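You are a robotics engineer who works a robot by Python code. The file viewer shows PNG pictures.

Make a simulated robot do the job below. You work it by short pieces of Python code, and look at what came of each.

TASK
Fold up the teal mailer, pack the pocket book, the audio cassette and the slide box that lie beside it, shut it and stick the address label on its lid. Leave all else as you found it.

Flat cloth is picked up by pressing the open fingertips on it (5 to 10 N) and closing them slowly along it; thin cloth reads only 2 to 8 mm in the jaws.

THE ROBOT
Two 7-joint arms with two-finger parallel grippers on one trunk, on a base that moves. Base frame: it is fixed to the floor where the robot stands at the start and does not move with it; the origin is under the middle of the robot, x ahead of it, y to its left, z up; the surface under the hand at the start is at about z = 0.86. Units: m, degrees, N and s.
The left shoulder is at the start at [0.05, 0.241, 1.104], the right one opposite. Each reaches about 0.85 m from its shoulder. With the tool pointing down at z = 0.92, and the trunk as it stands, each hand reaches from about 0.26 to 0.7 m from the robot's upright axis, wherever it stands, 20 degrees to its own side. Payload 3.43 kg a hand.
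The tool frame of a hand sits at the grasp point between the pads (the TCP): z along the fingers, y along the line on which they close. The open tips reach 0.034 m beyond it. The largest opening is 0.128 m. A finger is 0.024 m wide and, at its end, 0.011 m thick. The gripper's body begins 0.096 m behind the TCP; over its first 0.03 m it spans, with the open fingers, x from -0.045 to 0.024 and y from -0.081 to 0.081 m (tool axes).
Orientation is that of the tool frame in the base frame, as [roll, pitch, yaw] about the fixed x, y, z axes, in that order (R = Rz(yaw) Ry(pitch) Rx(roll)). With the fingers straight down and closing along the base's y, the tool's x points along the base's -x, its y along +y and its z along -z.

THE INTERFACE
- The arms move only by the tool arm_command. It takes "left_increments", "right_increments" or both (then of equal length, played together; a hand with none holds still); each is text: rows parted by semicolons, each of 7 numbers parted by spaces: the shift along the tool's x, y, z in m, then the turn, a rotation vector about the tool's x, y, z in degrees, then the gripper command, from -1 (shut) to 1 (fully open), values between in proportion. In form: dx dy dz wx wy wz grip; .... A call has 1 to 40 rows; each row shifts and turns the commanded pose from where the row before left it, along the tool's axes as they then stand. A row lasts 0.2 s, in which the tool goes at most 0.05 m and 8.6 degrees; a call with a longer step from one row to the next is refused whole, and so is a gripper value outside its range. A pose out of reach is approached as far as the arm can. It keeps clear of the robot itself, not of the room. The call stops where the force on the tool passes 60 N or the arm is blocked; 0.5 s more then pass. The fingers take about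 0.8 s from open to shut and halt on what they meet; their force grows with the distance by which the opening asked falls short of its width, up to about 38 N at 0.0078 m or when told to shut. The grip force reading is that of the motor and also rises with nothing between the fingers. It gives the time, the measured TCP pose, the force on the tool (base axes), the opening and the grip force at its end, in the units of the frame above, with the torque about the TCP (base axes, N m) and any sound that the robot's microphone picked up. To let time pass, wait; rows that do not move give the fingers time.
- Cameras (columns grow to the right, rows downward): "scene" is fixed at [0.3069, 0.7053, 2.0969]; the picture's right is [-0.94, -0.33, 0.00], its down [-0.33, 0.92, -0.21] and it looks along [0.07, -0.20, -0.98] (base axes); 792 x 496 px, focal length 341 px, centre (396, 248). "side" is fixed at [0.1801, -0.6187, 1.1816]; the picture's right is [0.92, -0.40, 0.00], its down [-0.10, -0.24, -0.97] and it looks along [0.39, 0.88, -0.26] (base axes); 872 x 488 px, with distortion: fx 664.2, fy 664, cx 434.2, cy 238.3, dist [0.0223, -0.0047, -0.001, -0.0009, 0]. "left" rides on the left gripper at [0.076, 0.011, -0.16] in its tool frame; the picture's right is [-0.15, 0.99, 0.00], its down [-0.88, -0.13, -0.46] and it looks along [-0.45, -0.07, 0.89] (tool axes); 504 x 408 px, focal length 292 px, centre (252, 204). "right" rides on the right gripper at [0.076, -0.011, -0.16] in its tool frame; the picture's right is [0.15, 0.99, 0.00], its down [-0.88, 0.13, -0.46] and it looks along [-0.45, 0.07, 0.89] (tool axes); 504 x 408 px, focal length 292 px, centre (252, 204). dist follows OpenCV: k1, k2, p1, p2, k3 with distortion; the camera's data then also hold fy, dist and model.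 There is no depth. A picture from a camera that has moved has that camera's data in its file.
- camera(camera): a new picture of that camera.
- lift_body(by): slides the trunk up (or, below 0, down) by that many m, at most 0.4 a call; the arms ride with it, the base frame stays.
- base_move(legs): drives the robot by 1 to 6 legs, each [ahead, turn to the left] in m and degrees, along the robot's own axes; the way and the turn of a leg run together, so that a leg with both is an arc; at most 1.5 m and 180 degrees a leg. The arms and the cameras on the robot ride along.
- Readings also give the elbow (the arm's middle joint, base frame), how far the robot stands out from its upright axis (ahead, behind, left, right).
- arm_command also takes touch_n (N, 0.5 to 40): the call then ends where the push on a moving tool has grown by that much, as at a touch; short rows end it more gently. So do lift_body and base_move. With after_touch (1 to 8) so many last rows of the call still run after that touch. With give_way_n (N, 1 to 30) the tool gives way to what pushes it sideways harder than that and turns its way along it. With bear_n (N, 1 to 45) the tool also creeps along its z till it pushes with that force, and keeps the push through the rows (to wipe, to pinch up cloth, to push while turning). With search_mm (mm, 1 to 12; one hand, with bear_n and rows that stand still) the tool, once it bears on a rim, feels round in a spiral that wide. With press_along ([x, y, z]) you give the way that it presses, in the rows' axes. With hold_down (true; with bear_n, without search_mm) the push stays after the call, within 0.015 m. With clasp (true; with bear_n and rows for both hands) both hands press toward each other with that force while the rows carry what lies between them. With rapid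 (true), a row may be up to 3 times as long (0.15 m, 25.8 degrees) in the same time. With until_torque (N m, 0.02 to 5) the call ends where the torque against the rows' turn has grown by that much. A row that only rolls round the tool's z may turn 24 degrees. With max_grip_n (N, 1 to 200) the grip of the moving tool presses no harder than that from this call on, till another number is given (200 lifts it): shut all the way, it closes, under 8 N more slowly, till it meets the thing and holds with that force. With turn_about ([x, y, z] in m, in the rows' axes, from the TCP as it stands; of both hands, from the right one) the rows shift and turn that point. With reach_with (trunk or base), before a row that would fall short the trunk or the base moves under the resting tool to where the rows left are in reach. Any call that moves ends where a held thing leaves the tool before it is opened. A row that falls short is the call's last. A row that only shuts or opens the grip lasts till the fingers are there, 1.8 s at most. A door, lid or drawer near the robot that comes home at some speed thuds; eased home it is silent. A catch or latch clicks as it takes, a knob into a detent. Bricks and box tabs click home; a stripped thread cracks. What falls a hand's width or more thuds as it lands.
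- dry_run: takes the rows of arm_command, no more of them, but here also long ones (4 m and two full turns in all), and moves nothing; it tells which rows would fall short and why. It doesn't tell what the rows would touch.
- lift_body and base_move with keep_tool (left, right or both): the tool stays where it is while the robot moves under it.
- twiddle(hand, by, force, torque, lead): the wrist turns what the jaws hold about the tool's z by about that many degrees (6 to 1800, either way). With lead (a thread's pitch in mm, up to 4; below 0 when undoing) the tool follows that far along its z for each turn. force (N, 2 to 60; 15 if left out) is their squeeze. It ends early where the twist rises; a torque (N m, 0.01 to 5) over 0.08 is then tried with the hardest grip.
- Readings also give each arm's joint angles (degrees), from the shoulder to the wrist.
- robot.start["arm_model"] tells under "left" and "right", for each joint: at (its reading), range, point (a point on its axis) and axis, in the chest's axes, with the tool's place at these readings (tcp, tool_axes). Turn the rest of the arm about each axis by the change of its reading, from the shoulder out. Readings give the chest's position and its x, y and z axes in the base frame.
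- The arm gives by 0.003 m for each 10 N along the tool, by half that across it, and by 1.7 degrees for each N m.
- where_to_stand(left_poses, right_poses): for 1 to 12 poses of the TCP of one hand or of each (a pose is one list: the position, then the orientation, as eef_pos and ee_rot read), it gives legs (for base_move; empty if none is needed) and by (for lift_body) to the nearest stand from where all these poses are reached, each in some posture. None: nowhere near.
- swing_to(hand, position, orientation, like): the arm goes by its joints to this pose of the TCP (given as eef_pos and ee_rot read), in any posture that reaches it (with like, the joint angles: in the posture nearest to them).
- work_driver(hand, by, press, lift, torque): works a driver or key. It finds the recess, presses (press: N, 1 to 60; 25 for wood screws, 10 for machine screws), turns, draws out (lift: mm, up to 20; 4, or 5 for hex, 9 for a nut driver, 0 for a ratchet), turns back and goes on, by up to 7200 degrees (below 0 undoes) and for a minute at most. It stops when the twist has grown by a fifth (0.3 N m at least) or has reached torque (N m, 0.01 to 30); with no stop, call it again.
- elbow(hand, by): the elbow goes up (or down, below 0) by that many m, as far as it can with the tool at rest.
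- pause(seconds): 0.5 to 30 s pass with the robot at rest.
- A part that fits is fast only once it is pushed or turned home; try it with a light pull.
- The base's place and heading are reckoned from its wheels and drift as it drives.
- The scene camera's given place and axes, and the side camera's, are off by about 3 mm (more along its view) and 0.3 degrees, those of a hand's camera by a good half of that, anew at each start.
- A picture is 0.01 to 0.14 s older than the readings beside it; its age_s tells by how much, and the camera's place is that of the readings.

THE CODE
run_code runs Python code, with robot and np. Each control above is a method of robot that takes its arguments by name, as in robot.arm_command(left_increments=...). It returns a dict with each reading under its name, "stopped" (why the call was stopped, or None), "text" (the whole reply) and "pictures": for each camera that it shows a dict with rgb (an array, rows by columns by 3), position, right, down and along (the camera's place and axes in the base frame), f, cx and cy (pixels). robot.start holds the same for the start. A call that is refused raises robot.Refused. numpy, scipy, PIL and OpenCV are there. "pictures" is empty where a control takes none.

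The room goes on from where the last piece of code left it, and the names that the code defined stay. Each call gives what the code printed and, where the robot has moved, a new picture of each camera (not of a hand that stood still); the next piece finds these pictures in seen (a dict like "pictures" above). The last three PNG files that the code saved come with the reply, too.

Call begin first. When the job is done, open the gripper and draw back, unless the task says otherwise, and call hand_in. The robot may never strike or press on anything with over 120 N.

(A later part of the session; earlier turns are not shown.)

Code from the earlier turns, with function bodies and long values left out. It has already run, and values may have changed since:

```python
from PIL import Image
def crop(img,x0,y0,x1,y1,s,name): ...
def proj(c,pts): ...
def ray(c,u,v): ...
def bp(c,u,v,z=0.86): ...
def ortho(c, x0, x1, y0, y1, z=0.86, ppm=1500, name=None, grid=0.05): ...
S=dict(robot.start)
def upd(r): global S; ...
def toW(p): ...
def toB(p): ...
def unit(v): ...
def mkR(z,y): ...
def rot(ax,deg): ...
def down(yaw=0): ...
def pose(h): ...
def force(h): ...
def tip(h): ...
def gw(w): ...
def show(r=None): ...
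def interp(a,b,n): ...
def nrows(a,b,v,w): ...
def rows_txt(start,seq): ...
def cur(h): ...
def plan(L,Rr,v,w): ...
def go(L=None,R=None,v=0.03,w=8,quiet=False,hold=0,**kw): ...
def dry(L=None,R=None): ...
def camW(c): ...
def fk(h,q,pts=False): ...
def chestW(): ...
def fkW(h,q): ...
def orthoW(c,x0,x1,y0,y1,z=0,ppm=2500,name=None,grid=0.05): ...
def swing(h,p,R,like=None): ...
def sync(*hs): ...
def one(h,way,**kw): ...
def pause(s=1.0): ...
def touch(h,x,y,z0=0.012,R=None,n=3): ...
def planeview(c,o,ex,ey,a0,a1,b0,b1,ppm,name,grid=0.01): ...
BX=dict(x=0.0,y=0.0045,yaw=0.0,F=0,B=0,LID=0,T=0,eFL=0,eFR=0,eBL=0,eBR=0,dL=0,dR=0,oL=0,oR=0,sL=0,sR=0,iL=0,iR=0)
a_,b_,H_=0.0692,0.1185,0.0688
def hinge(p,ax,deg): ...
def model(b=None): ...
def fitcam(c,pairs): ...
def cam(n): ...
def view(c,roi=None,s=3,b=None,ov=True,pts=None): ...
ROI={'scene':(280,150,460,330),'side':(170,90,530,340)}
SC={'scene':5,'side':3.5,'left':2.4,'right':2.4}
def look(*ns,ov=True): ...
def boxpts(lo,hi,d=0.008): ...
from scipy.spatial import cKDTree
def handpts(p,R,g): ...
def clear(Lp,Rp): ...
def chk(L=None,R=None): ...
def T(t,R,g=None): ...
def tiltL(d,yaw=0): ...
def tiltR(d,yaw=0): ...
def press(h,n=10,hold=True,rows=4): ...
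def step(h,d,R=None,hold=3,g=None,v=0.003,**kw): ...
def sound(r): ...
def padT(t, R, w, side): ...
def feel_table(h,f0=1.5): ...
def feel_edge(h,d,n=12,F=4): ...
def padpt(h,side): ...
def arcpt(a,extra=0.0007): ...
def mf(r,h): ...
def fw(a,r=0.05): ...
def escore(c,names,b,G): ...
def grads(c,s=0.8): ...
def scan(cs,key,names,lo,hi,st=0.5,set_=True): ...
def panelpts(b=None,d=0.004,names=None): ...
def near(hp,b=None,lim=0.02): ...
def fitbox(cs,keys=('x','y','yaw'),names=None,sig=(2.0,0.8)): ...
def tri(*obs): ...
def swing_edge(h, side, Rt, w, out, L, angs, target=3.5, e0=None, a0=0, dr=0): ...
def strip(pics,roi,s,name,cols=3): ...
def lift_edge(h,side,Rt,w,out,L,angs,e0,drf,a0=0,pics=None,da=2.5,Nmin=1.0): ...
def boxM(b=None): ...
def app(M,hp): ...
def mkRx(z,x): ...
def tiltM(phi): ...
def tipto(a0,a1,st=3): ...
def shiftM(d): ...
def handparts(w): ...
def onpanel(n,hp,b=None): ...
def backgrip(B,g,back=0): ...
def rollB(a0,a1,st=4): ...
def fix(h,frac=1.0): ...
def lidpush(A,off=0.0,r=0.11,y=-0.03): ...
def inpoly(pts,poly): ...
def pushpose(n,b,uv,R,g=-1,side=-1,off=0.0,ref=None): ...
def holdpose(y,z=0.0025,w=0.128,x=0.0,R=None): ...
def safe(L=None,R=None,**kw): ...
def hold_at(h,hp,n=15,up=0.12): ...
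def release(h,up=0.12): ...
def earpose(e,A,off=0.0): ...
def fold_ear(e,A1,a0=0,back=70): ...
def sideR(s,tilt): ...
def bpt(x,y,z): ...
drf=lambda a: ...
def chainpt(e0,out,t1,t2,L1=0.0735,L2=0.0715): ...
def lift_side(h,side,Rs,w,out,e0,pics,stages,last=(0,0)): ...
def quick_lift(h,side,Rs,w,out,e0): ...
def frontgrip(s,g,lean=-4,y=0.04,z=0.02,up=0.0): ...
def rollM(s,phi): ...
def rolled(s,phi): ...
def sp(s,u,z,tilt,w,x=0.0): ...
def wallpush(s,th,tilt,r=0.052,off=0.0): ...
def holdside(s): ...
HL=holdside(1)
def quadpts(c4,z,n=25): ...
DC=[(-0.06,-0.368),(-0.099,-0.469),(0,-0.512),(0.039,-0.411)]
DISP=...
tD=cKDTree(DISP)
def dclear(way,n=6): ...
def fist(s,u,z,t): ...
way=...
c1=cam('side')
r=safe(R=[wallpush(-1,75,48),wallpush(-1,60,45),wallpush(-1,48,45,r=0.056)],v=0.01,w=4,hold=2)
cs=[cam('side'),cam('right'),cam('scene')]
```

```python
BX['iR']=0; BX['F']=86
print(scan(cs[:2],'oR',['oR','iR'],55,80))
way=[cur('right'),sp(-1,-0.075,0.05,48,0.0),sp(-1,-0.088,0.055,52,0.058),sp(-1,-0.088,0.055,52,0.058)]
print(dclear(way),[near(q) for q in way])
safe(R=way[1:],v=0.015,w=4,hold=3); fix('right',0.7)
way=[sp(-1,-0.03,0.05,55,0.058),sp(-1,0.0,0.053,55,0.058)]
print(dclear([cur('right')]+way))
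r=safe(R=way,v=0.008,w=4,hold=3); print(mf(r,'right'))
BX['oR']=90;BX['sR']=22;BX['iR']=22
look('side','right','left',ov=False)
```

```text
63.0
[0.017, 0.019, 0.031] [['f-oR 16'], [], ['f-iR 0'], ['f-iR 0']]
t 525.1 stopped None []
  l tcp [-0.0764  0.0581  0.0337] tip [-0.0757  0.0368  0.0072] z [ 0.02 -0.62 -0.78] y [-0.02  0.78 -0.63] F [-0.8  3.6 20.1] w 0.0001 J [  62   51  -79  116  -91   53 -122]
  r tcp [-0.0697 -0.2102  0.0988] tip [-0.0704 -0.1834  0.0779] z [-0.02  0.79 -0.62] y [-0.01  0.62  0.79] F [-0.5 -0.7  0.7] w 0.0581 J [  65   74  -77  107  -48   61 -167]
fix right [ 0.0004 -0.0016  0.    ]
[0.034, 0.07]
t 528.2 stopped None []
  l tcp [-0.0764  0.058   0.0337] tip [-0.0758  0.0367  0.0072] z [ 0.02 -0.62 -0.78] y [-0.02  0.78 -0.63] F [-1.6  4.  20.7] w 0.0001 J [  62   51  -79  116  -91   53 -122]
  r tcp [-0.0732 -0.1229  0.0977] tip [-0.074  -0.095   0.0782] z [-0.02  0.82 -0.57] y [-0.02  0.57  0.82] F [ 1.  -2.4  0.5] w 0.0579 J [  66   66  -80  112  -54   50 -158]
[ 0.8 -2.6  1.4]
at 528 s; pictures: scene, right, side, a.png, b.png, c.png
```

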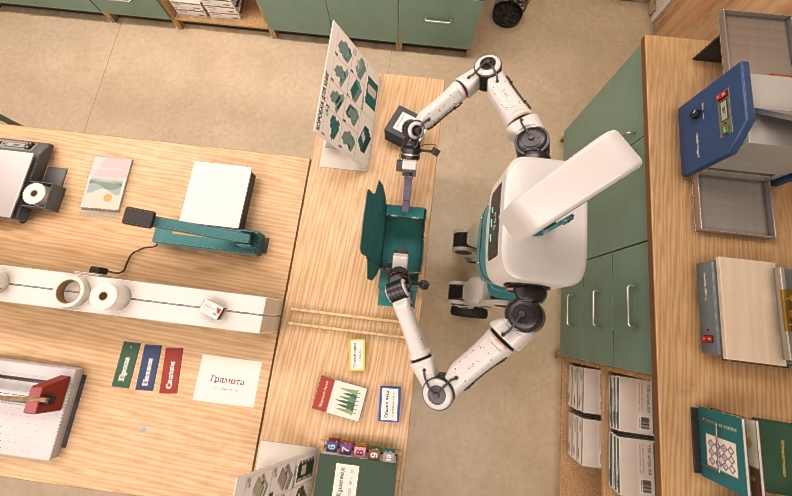

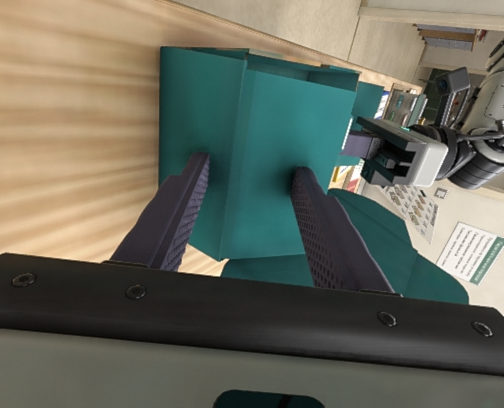

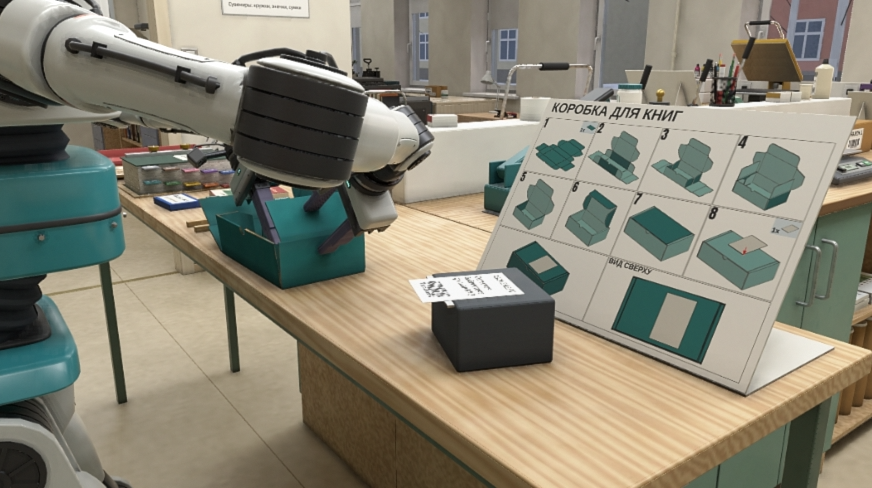

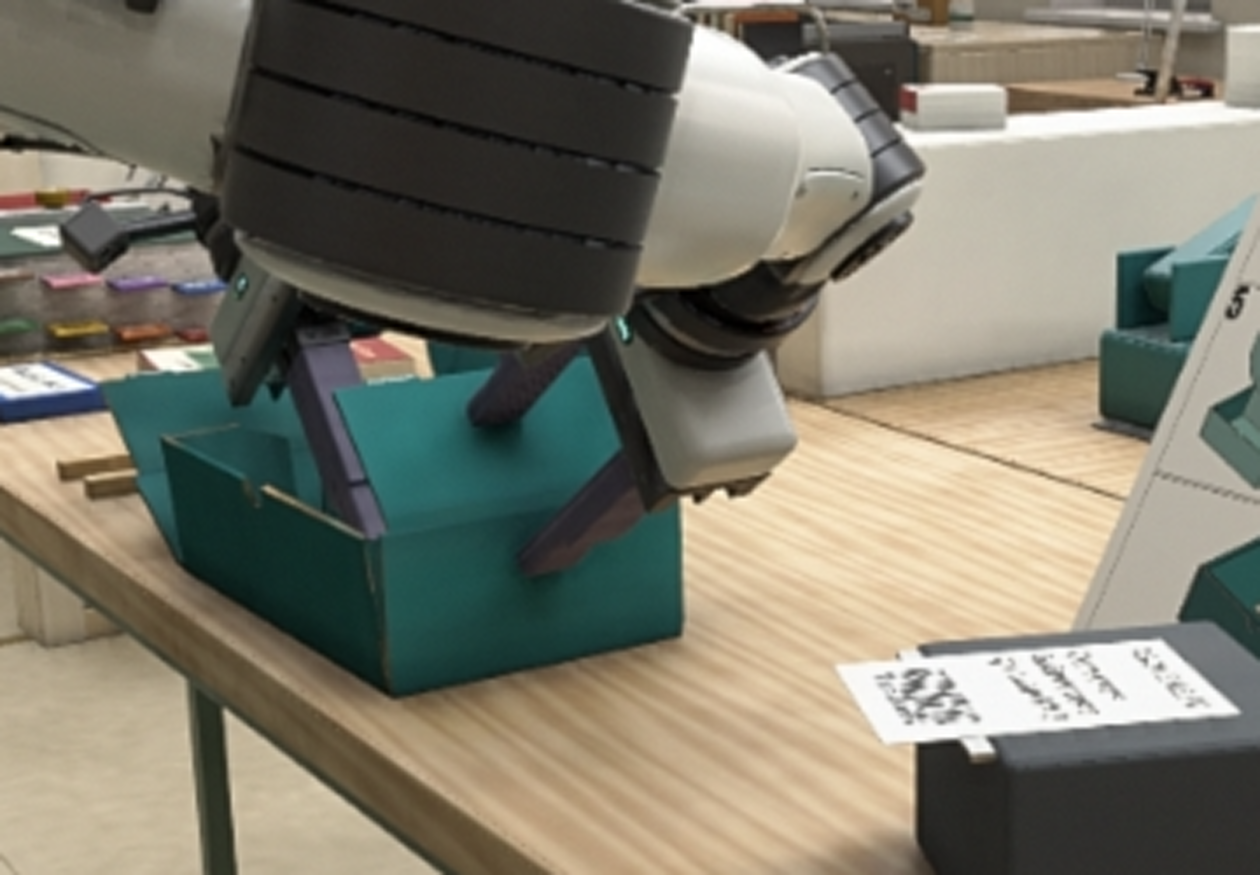

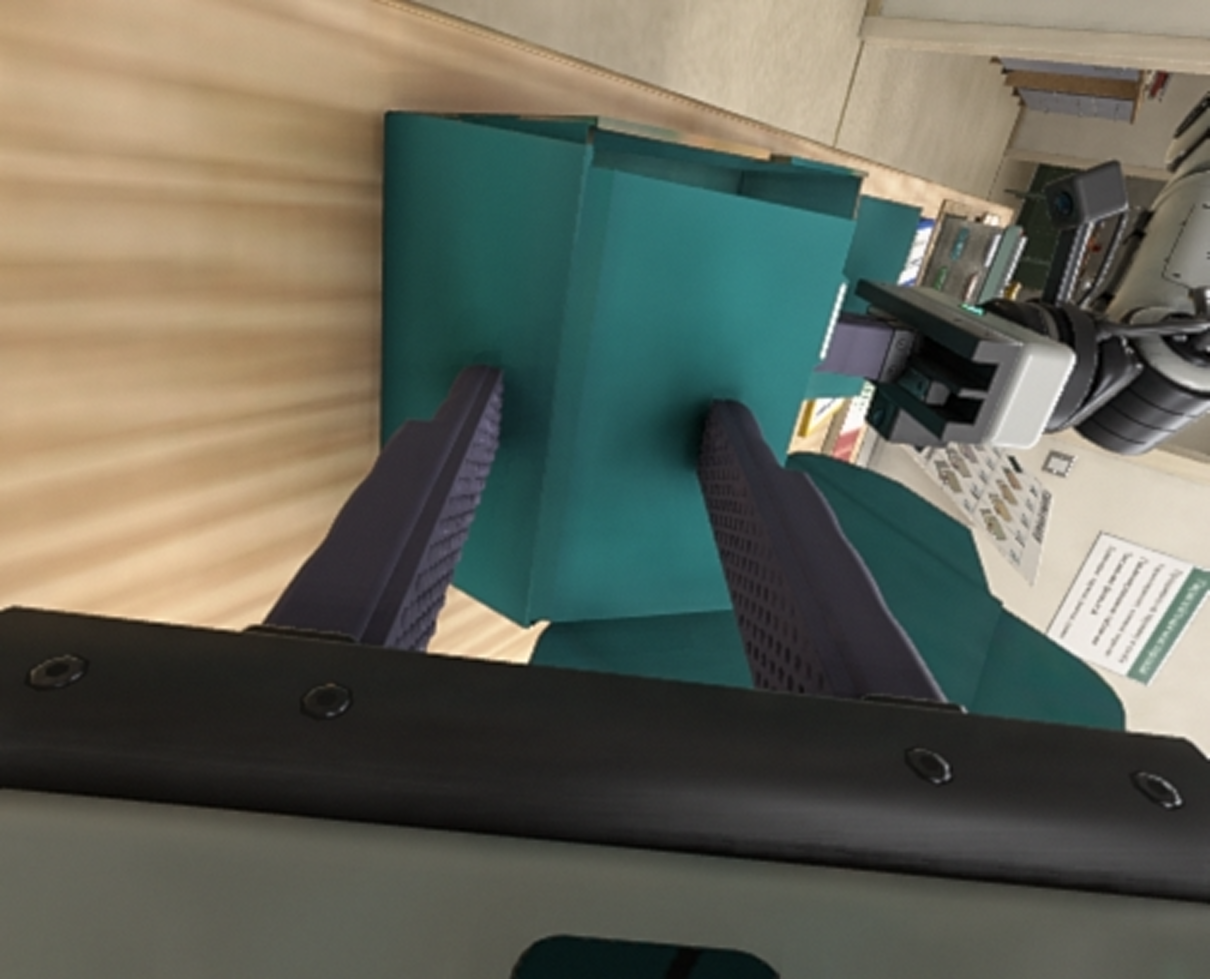

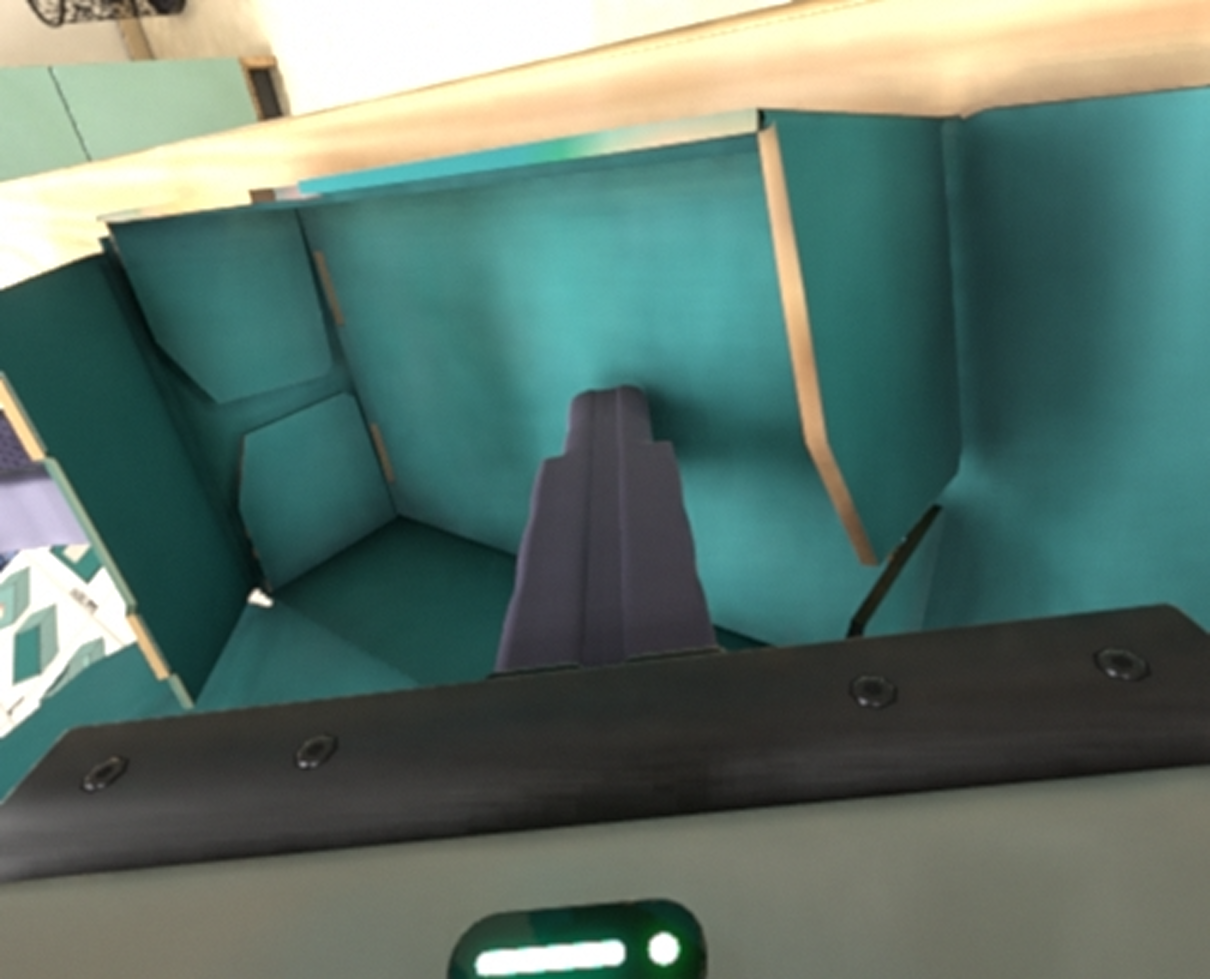

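```python
r=safe(R=[sp(-1,0,0.053,t,0.058) for t in (45,35,25)],v=0.008,w=4,hold=3); print(mf(r,'right'))
Image.fromarray(view(cam('right'),None,2.4,ov=False)).save('c.png')
r=safe(R=[sp(-1,0,0.053,t,0.058) for t in (17,9,0)],v=0.008,w=4,hold=3); print(mf(r,'right'))
look('right','left',ov=False)
```

```text
t 530.7 stopped None []
  l tcp [-0.0764  0.0579  0.0337] tip [-0.0757  0.0366  0.0072] z [ 0.02 -0.62 -0.78] y [-0.01  0.78 -0.63] F [-0.9  3.7 20.6] w 0.0001 J [  62   51  -79  116  -91   54 -121]
  r tcp [-0.0733 -0.099   0.0959] tip [-0.0737 -0.0847  0.0651] z [-0.01  0.42 -0.91] y [-0.02  0.91  0.42] F [-1.4 -2.7  2.8] w 0.0581 J [  87   50  -90  117  -82   66 -117]
[-0.9 -2.5  2.3]
t 532.8 stopped None []
  l tcp [-0.0763  0.0578  0.0337] tip [-0.0756  0.0366  0.0072] z [ 0.02 -0.62 -0.78] y [-0.01  0.78 -0.63] F [-1.5  3.1 20.8] w 0.0001 J [  62   51  -79  116  -91   54 -121]
  r tcp [-0.0751 -0.084   0.0875] tip [-0.0749 -0.084   0.0535] z [ 0.01  0.   -1.  ] y [-0.02  1.   -0.  ] F [-1.1 -0.9  1.9] w 0.0581 J [  95   29  -97  111  -88   84 -100]
[-0.5 -0.8  1.8]
at 533 s; pictures: scene, right, side, c.png, a.png, b.png
```

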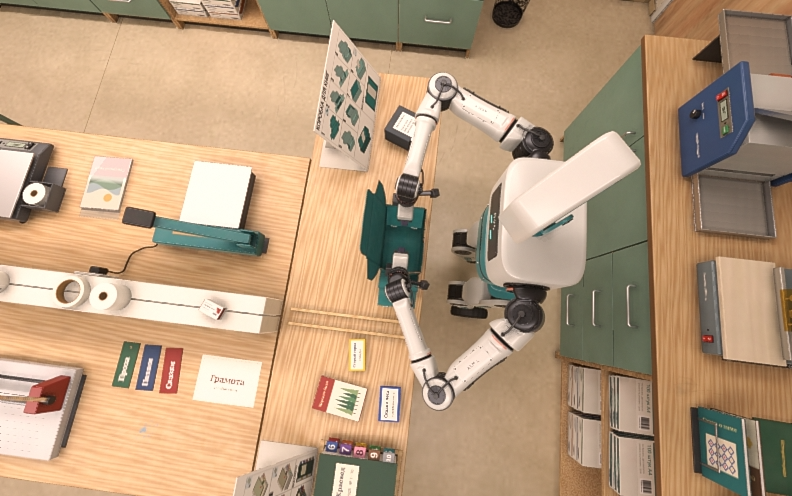

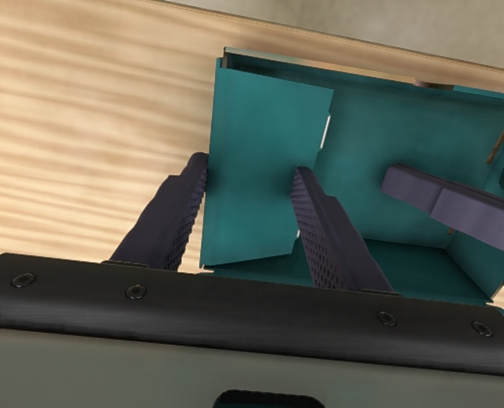

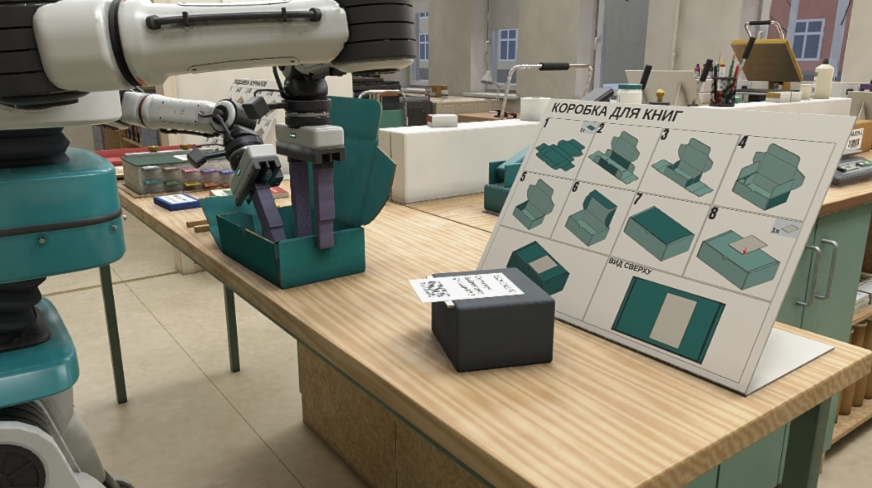

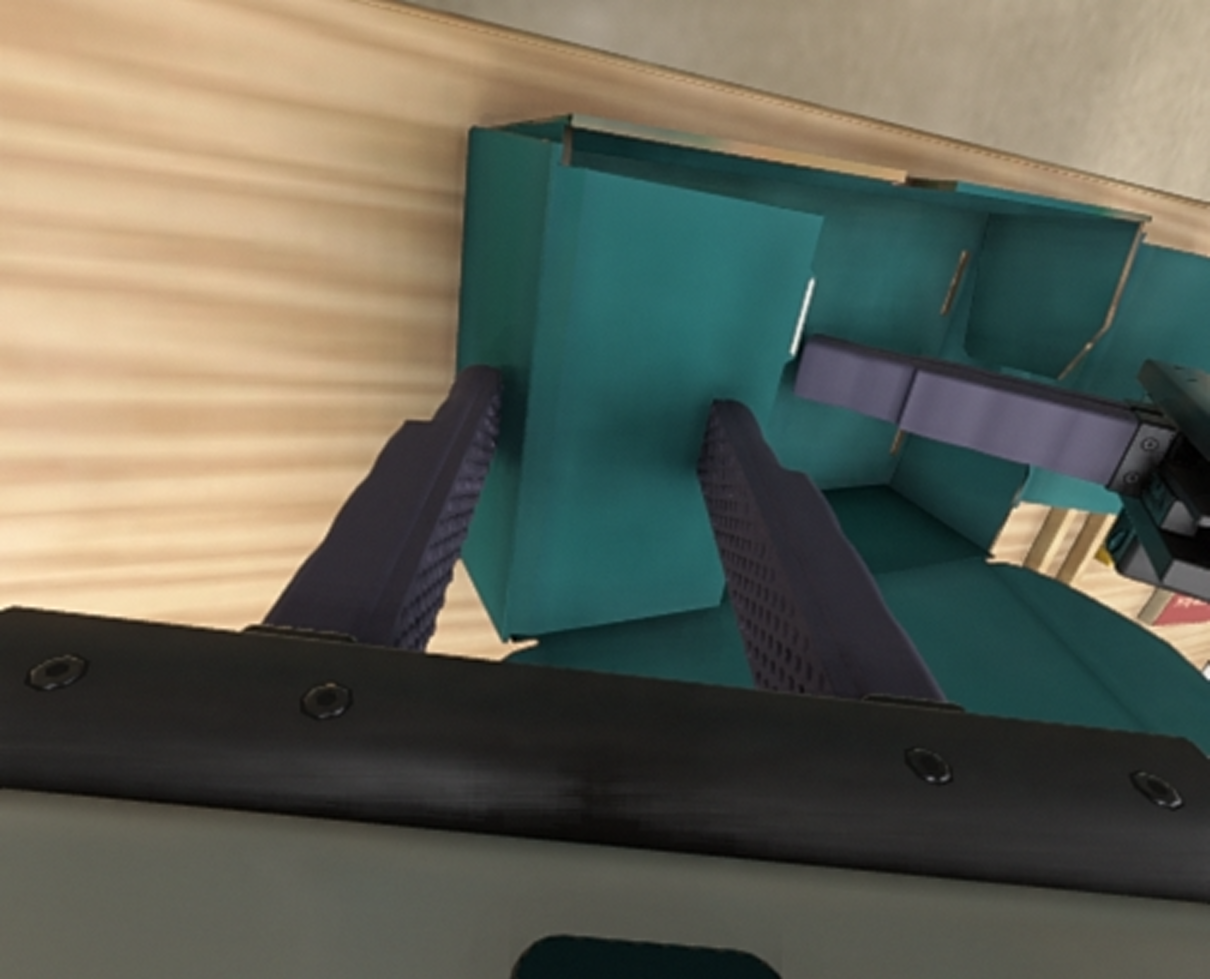

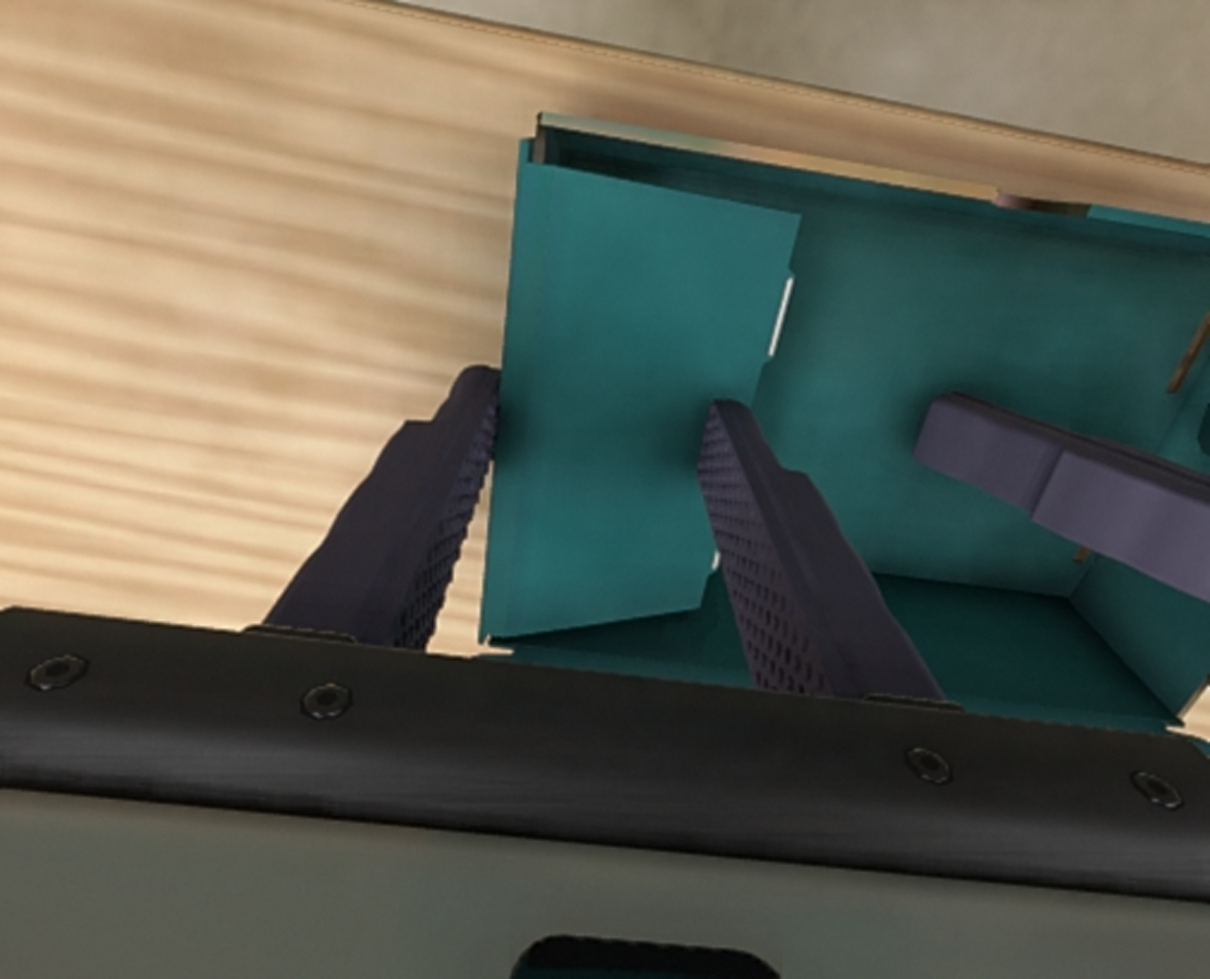

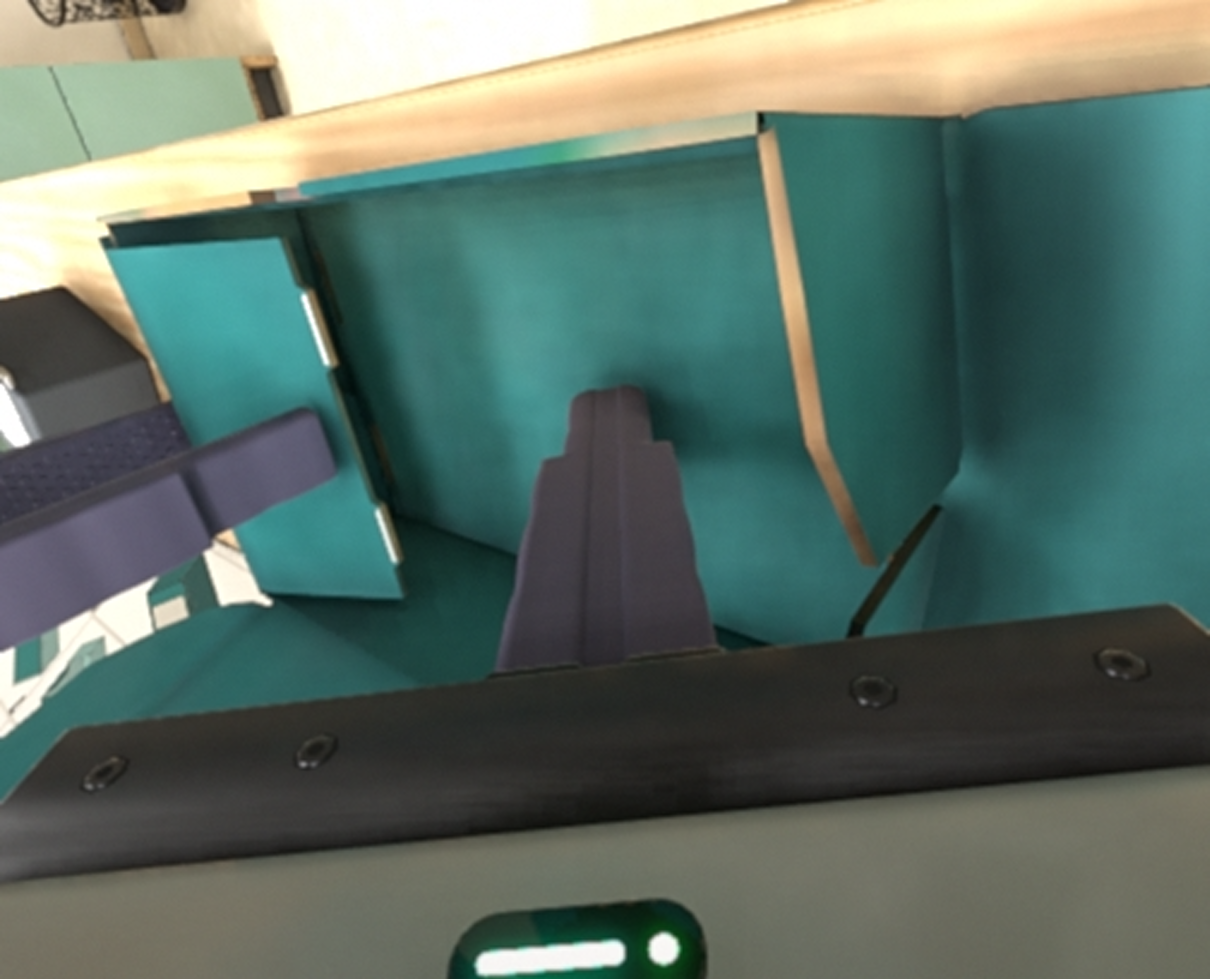

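```python
r=safe(R=[sp(-1,0,z,0,w) for z,w in ((0.043,0.052),(0.034,0.042),(0.027,0.032),(0.023,0.024))],v=0.003,w=4,hold=3); print(mf(r,'right'),sound(r),S['right_finger_force'])
look('right','left','side',ov=False)
```

```text
t 537.0 stopped stopped in row 16 (right hand): the held thing left the tool; the commanded pose is now the measured one []
  l tcp [-0.0763  0.0578  0.0337] tip [-0.0757  0.0365  0.0072] z [ 0.02 -0.63 -0.78] y [-0.02  0.78 -0.63] F [-1.7  1.7 19.6] w 0.0001 J [  62   51  -79  116  -91   54 -122]
  r tcp [-0.0744 -0.1009  0.0581] tip [-0.0743 -0.1002  0.0241] z [ 0.    0.02 -1.  ] y [-0.02  1.    0.02] F [ 0.1 -1.3 -2. ] w 0.0241 J [  92   33  -99  112  -91   81 -102]
[-1.1 -2.6  7.2]  1.5
at 537 s; pictures: scene, right, side, a.png, b.png, c.png
```

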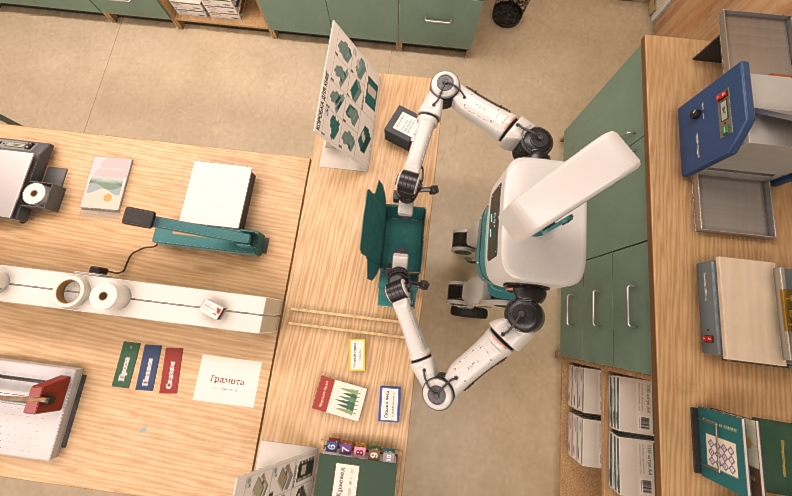

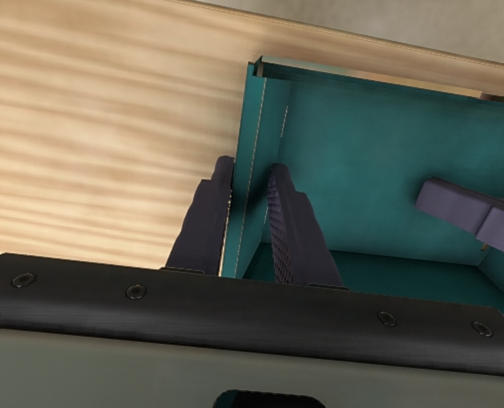

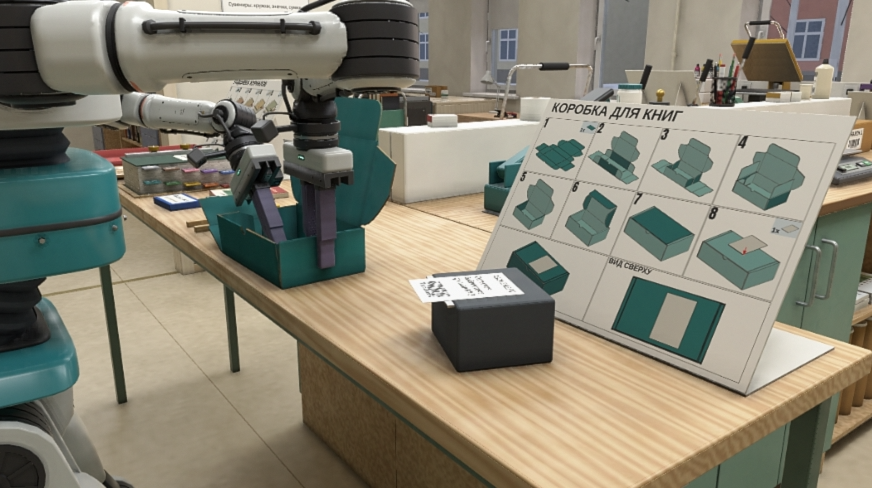

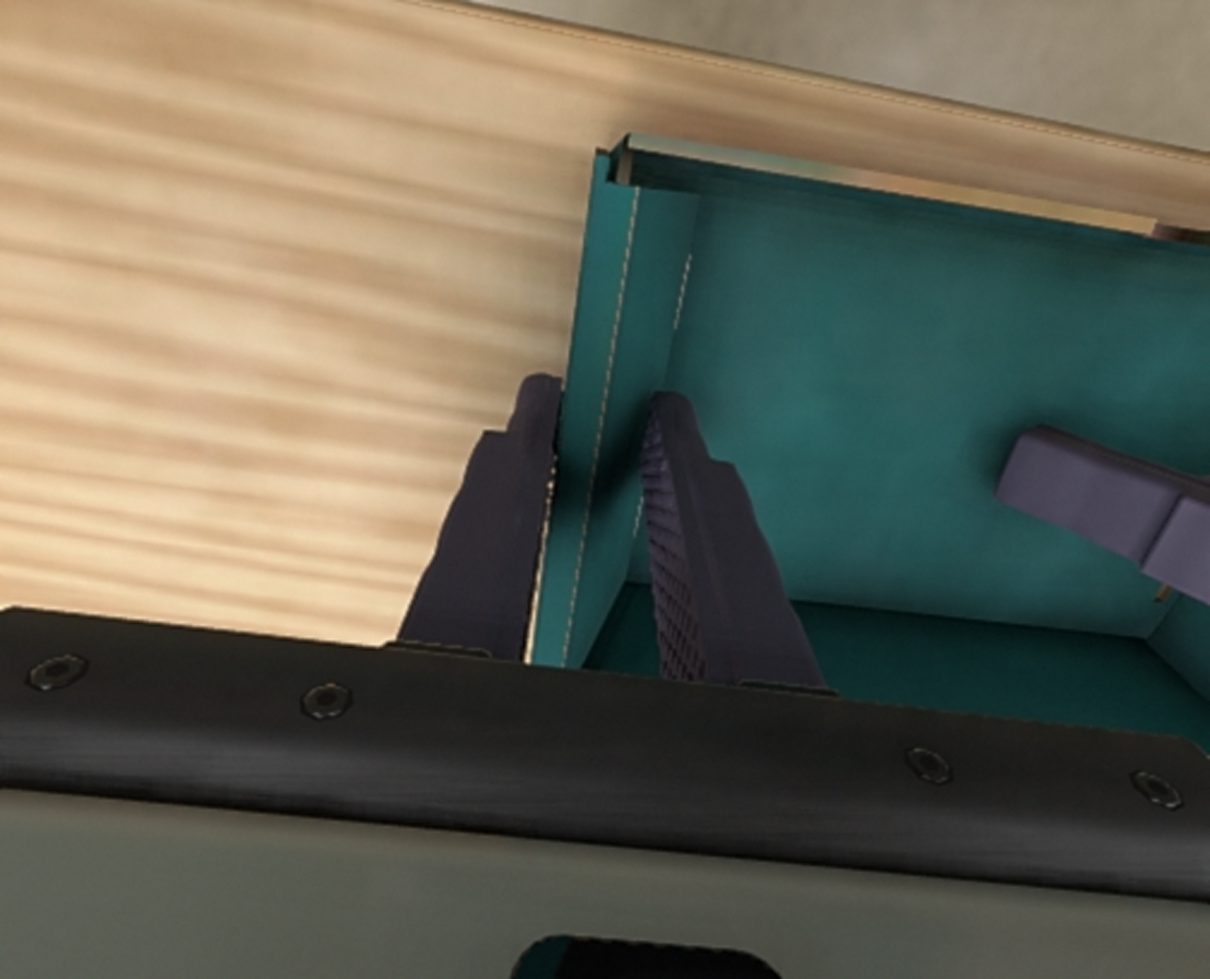

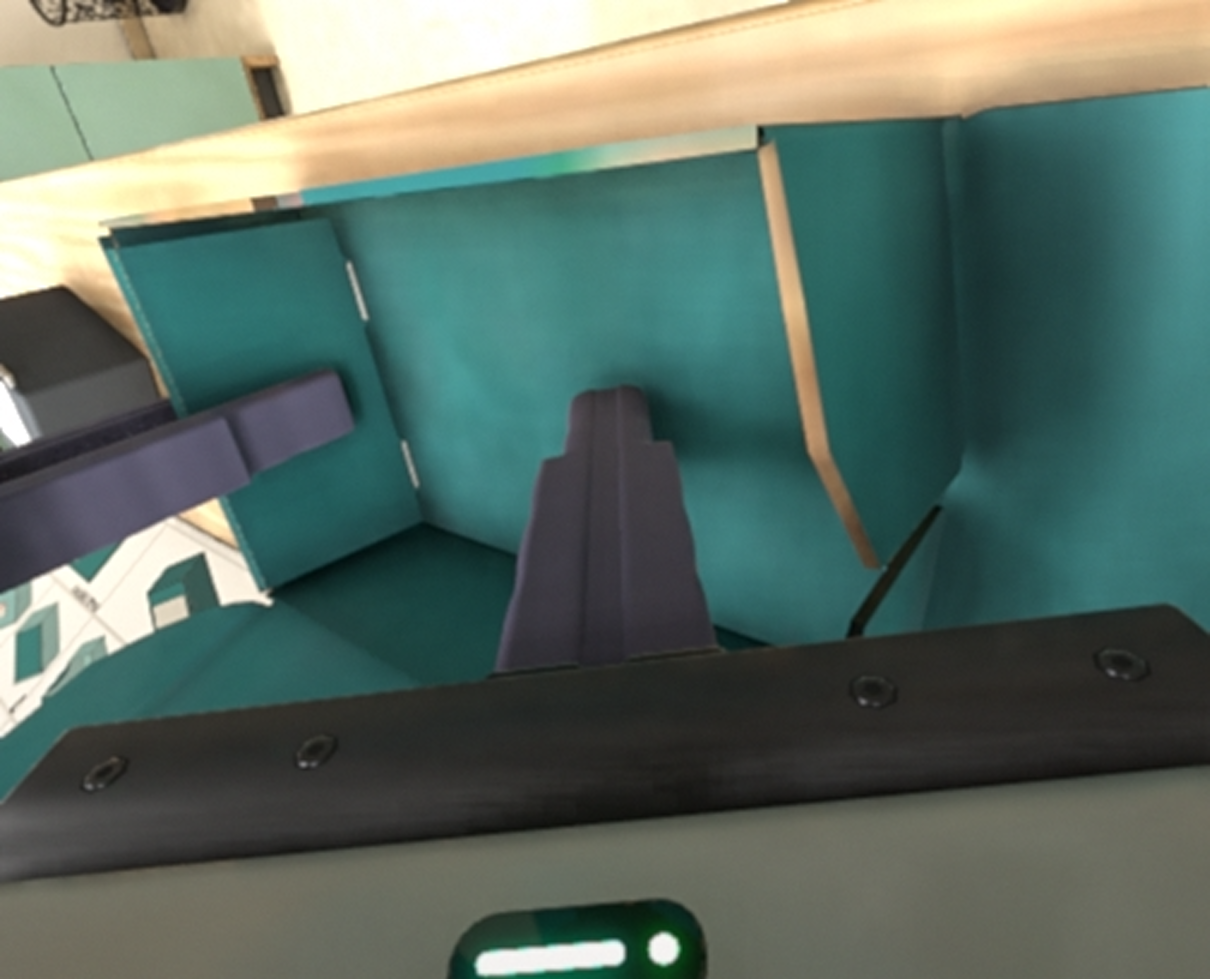

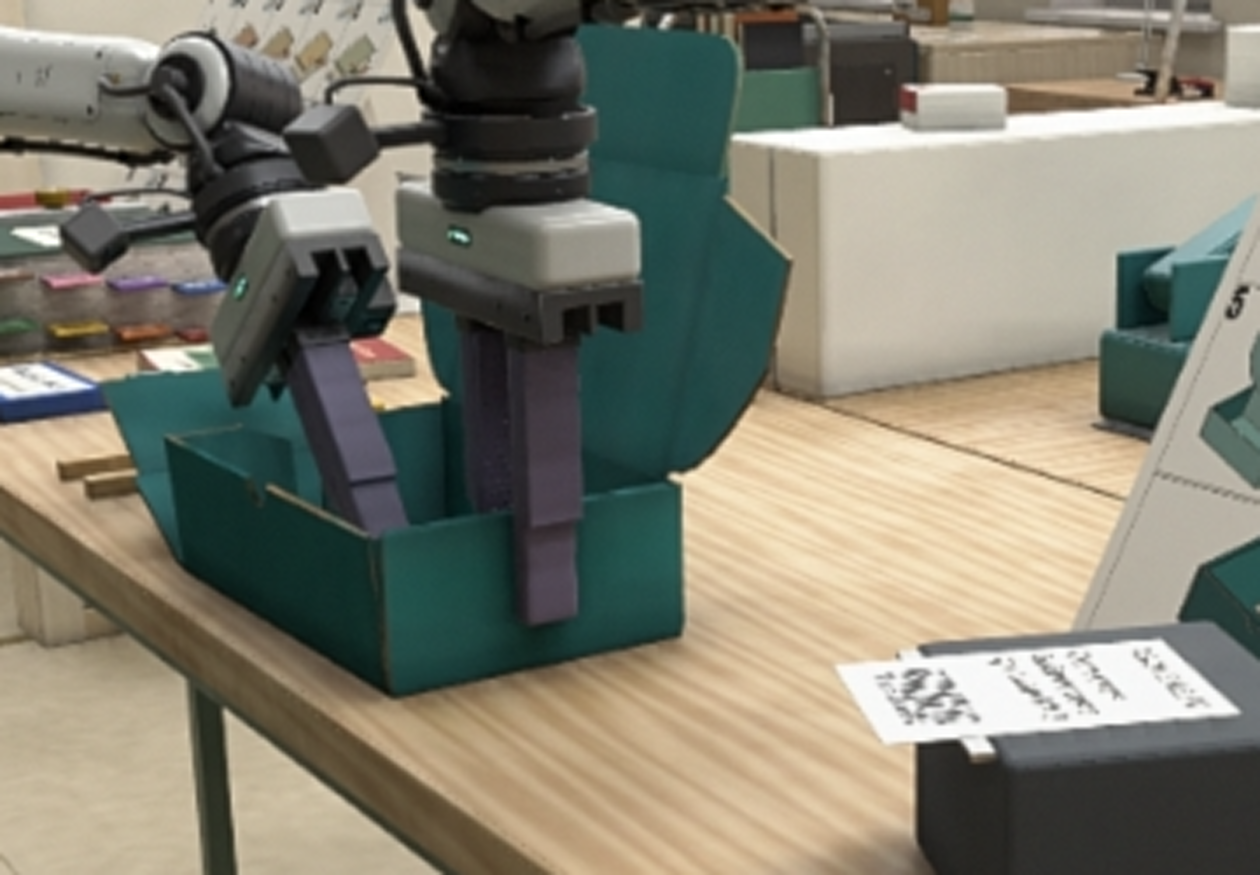

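```python
for w in (0.019,0.014,0.009):
    r=go(R=[sp(-1,-0.0005,0.022,0,w)],v=0.002,hold=4); print(w,mf(r,'right'),sound(r),S['right_finger_force'])
print(r['text'][-400:])
look('right','left',ov=False)
```

```text
t 538.2 stopped None []
  l tcp [-0.0763  0.0578  0.0337] tip [-0.0756  0.0365  0.0072] z [ 0.02 -0.63 -0.78] y [-0.01  0.78 -0.63] F [-0.5  2.7 19.6] w 0.0001 J [  62   51  -79  116  -91   53 -122]
  r tcp [-0.0742 -0.1017  0.0585] tip [-0.0745 -0.1014  0.0245] z [-0.01  0.01 -1.  ] y [-0.02  1.    0.01] F [-3.2  0.1  3.5] w 0.0218 J [  92   32  -99  111  -91   82 -102]
0.019 [-3.4 -0.6  2.6]  14.5
t 539.5 stopped None []
  l tcp [-0.0762  0.0578  0.0337] tip [-0.0755  0.0365  0.0072] z [ 0.02 -0.63 -0.78] y [-0.01  0.78 -0.63] F [-0.5  2.4 19. ] w 0.0001 J [  62   51  -79  116  -91   53 -122]
  r tcp [-0.0738 -0.1025  0.0611] tip [-0.0741 -0.1018  0.0271] z [-0.01  0.02 -1.  ] y [-0.02  1.    0.02] F [-4.6  2.5  4.9] w 0.0187 J [  92   33  -98  112  -90   82 -103]
0.014 [-4.2  1.8  4.8]  22.7
t 540.8 stopped None []
  l tcp [-0.0763  0.0577  0.0337] tip [-0.0755  0.0364  0.0072] z [ 0.02 -0.63 -0.78] y [-0.02  0.78 -0.63] F [ 0.3  1.2 20.5] w 0.0001 J [  62   51  -79  116  -91   53 -122]
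  r tcp [-0.0734 -0.104   0.0604] tip [-0.0737 -0.1031  0.0264] z [-0.01  0.03 -1.  ] y [-0.02  1.    0.03] F [-4.   2.7  6.4] w 0.0162 J [  92   34  -98  112  -90   81 -104]
0.009 [-4.3  3.7  6.5]  33.7
 -98.3, 111.8, -90.4, 81.2, -103.5]
right_elbow: [0.3785, 0.0037, 1.1938]
right joints allow a turn about the tool's z of: [270.0, -60.0]
trunk travel left (down, up): [-0.36, 0.041]
robot x, y, heading: [-0.017, 0.3267, 11.9]
stands out: [0.443, 0.28, 0.532, 0.457]
chest position: [-0.0195, 0.3265, 1.1888]
chest axes: [[0.9785, 0.2061, 0.0021], [-0.2061, 0.9785, -0.0003], [-0.0022, -0.0001, 1.0]]
at 541 s; pictures: scene, right, side, a.png, b.png
```

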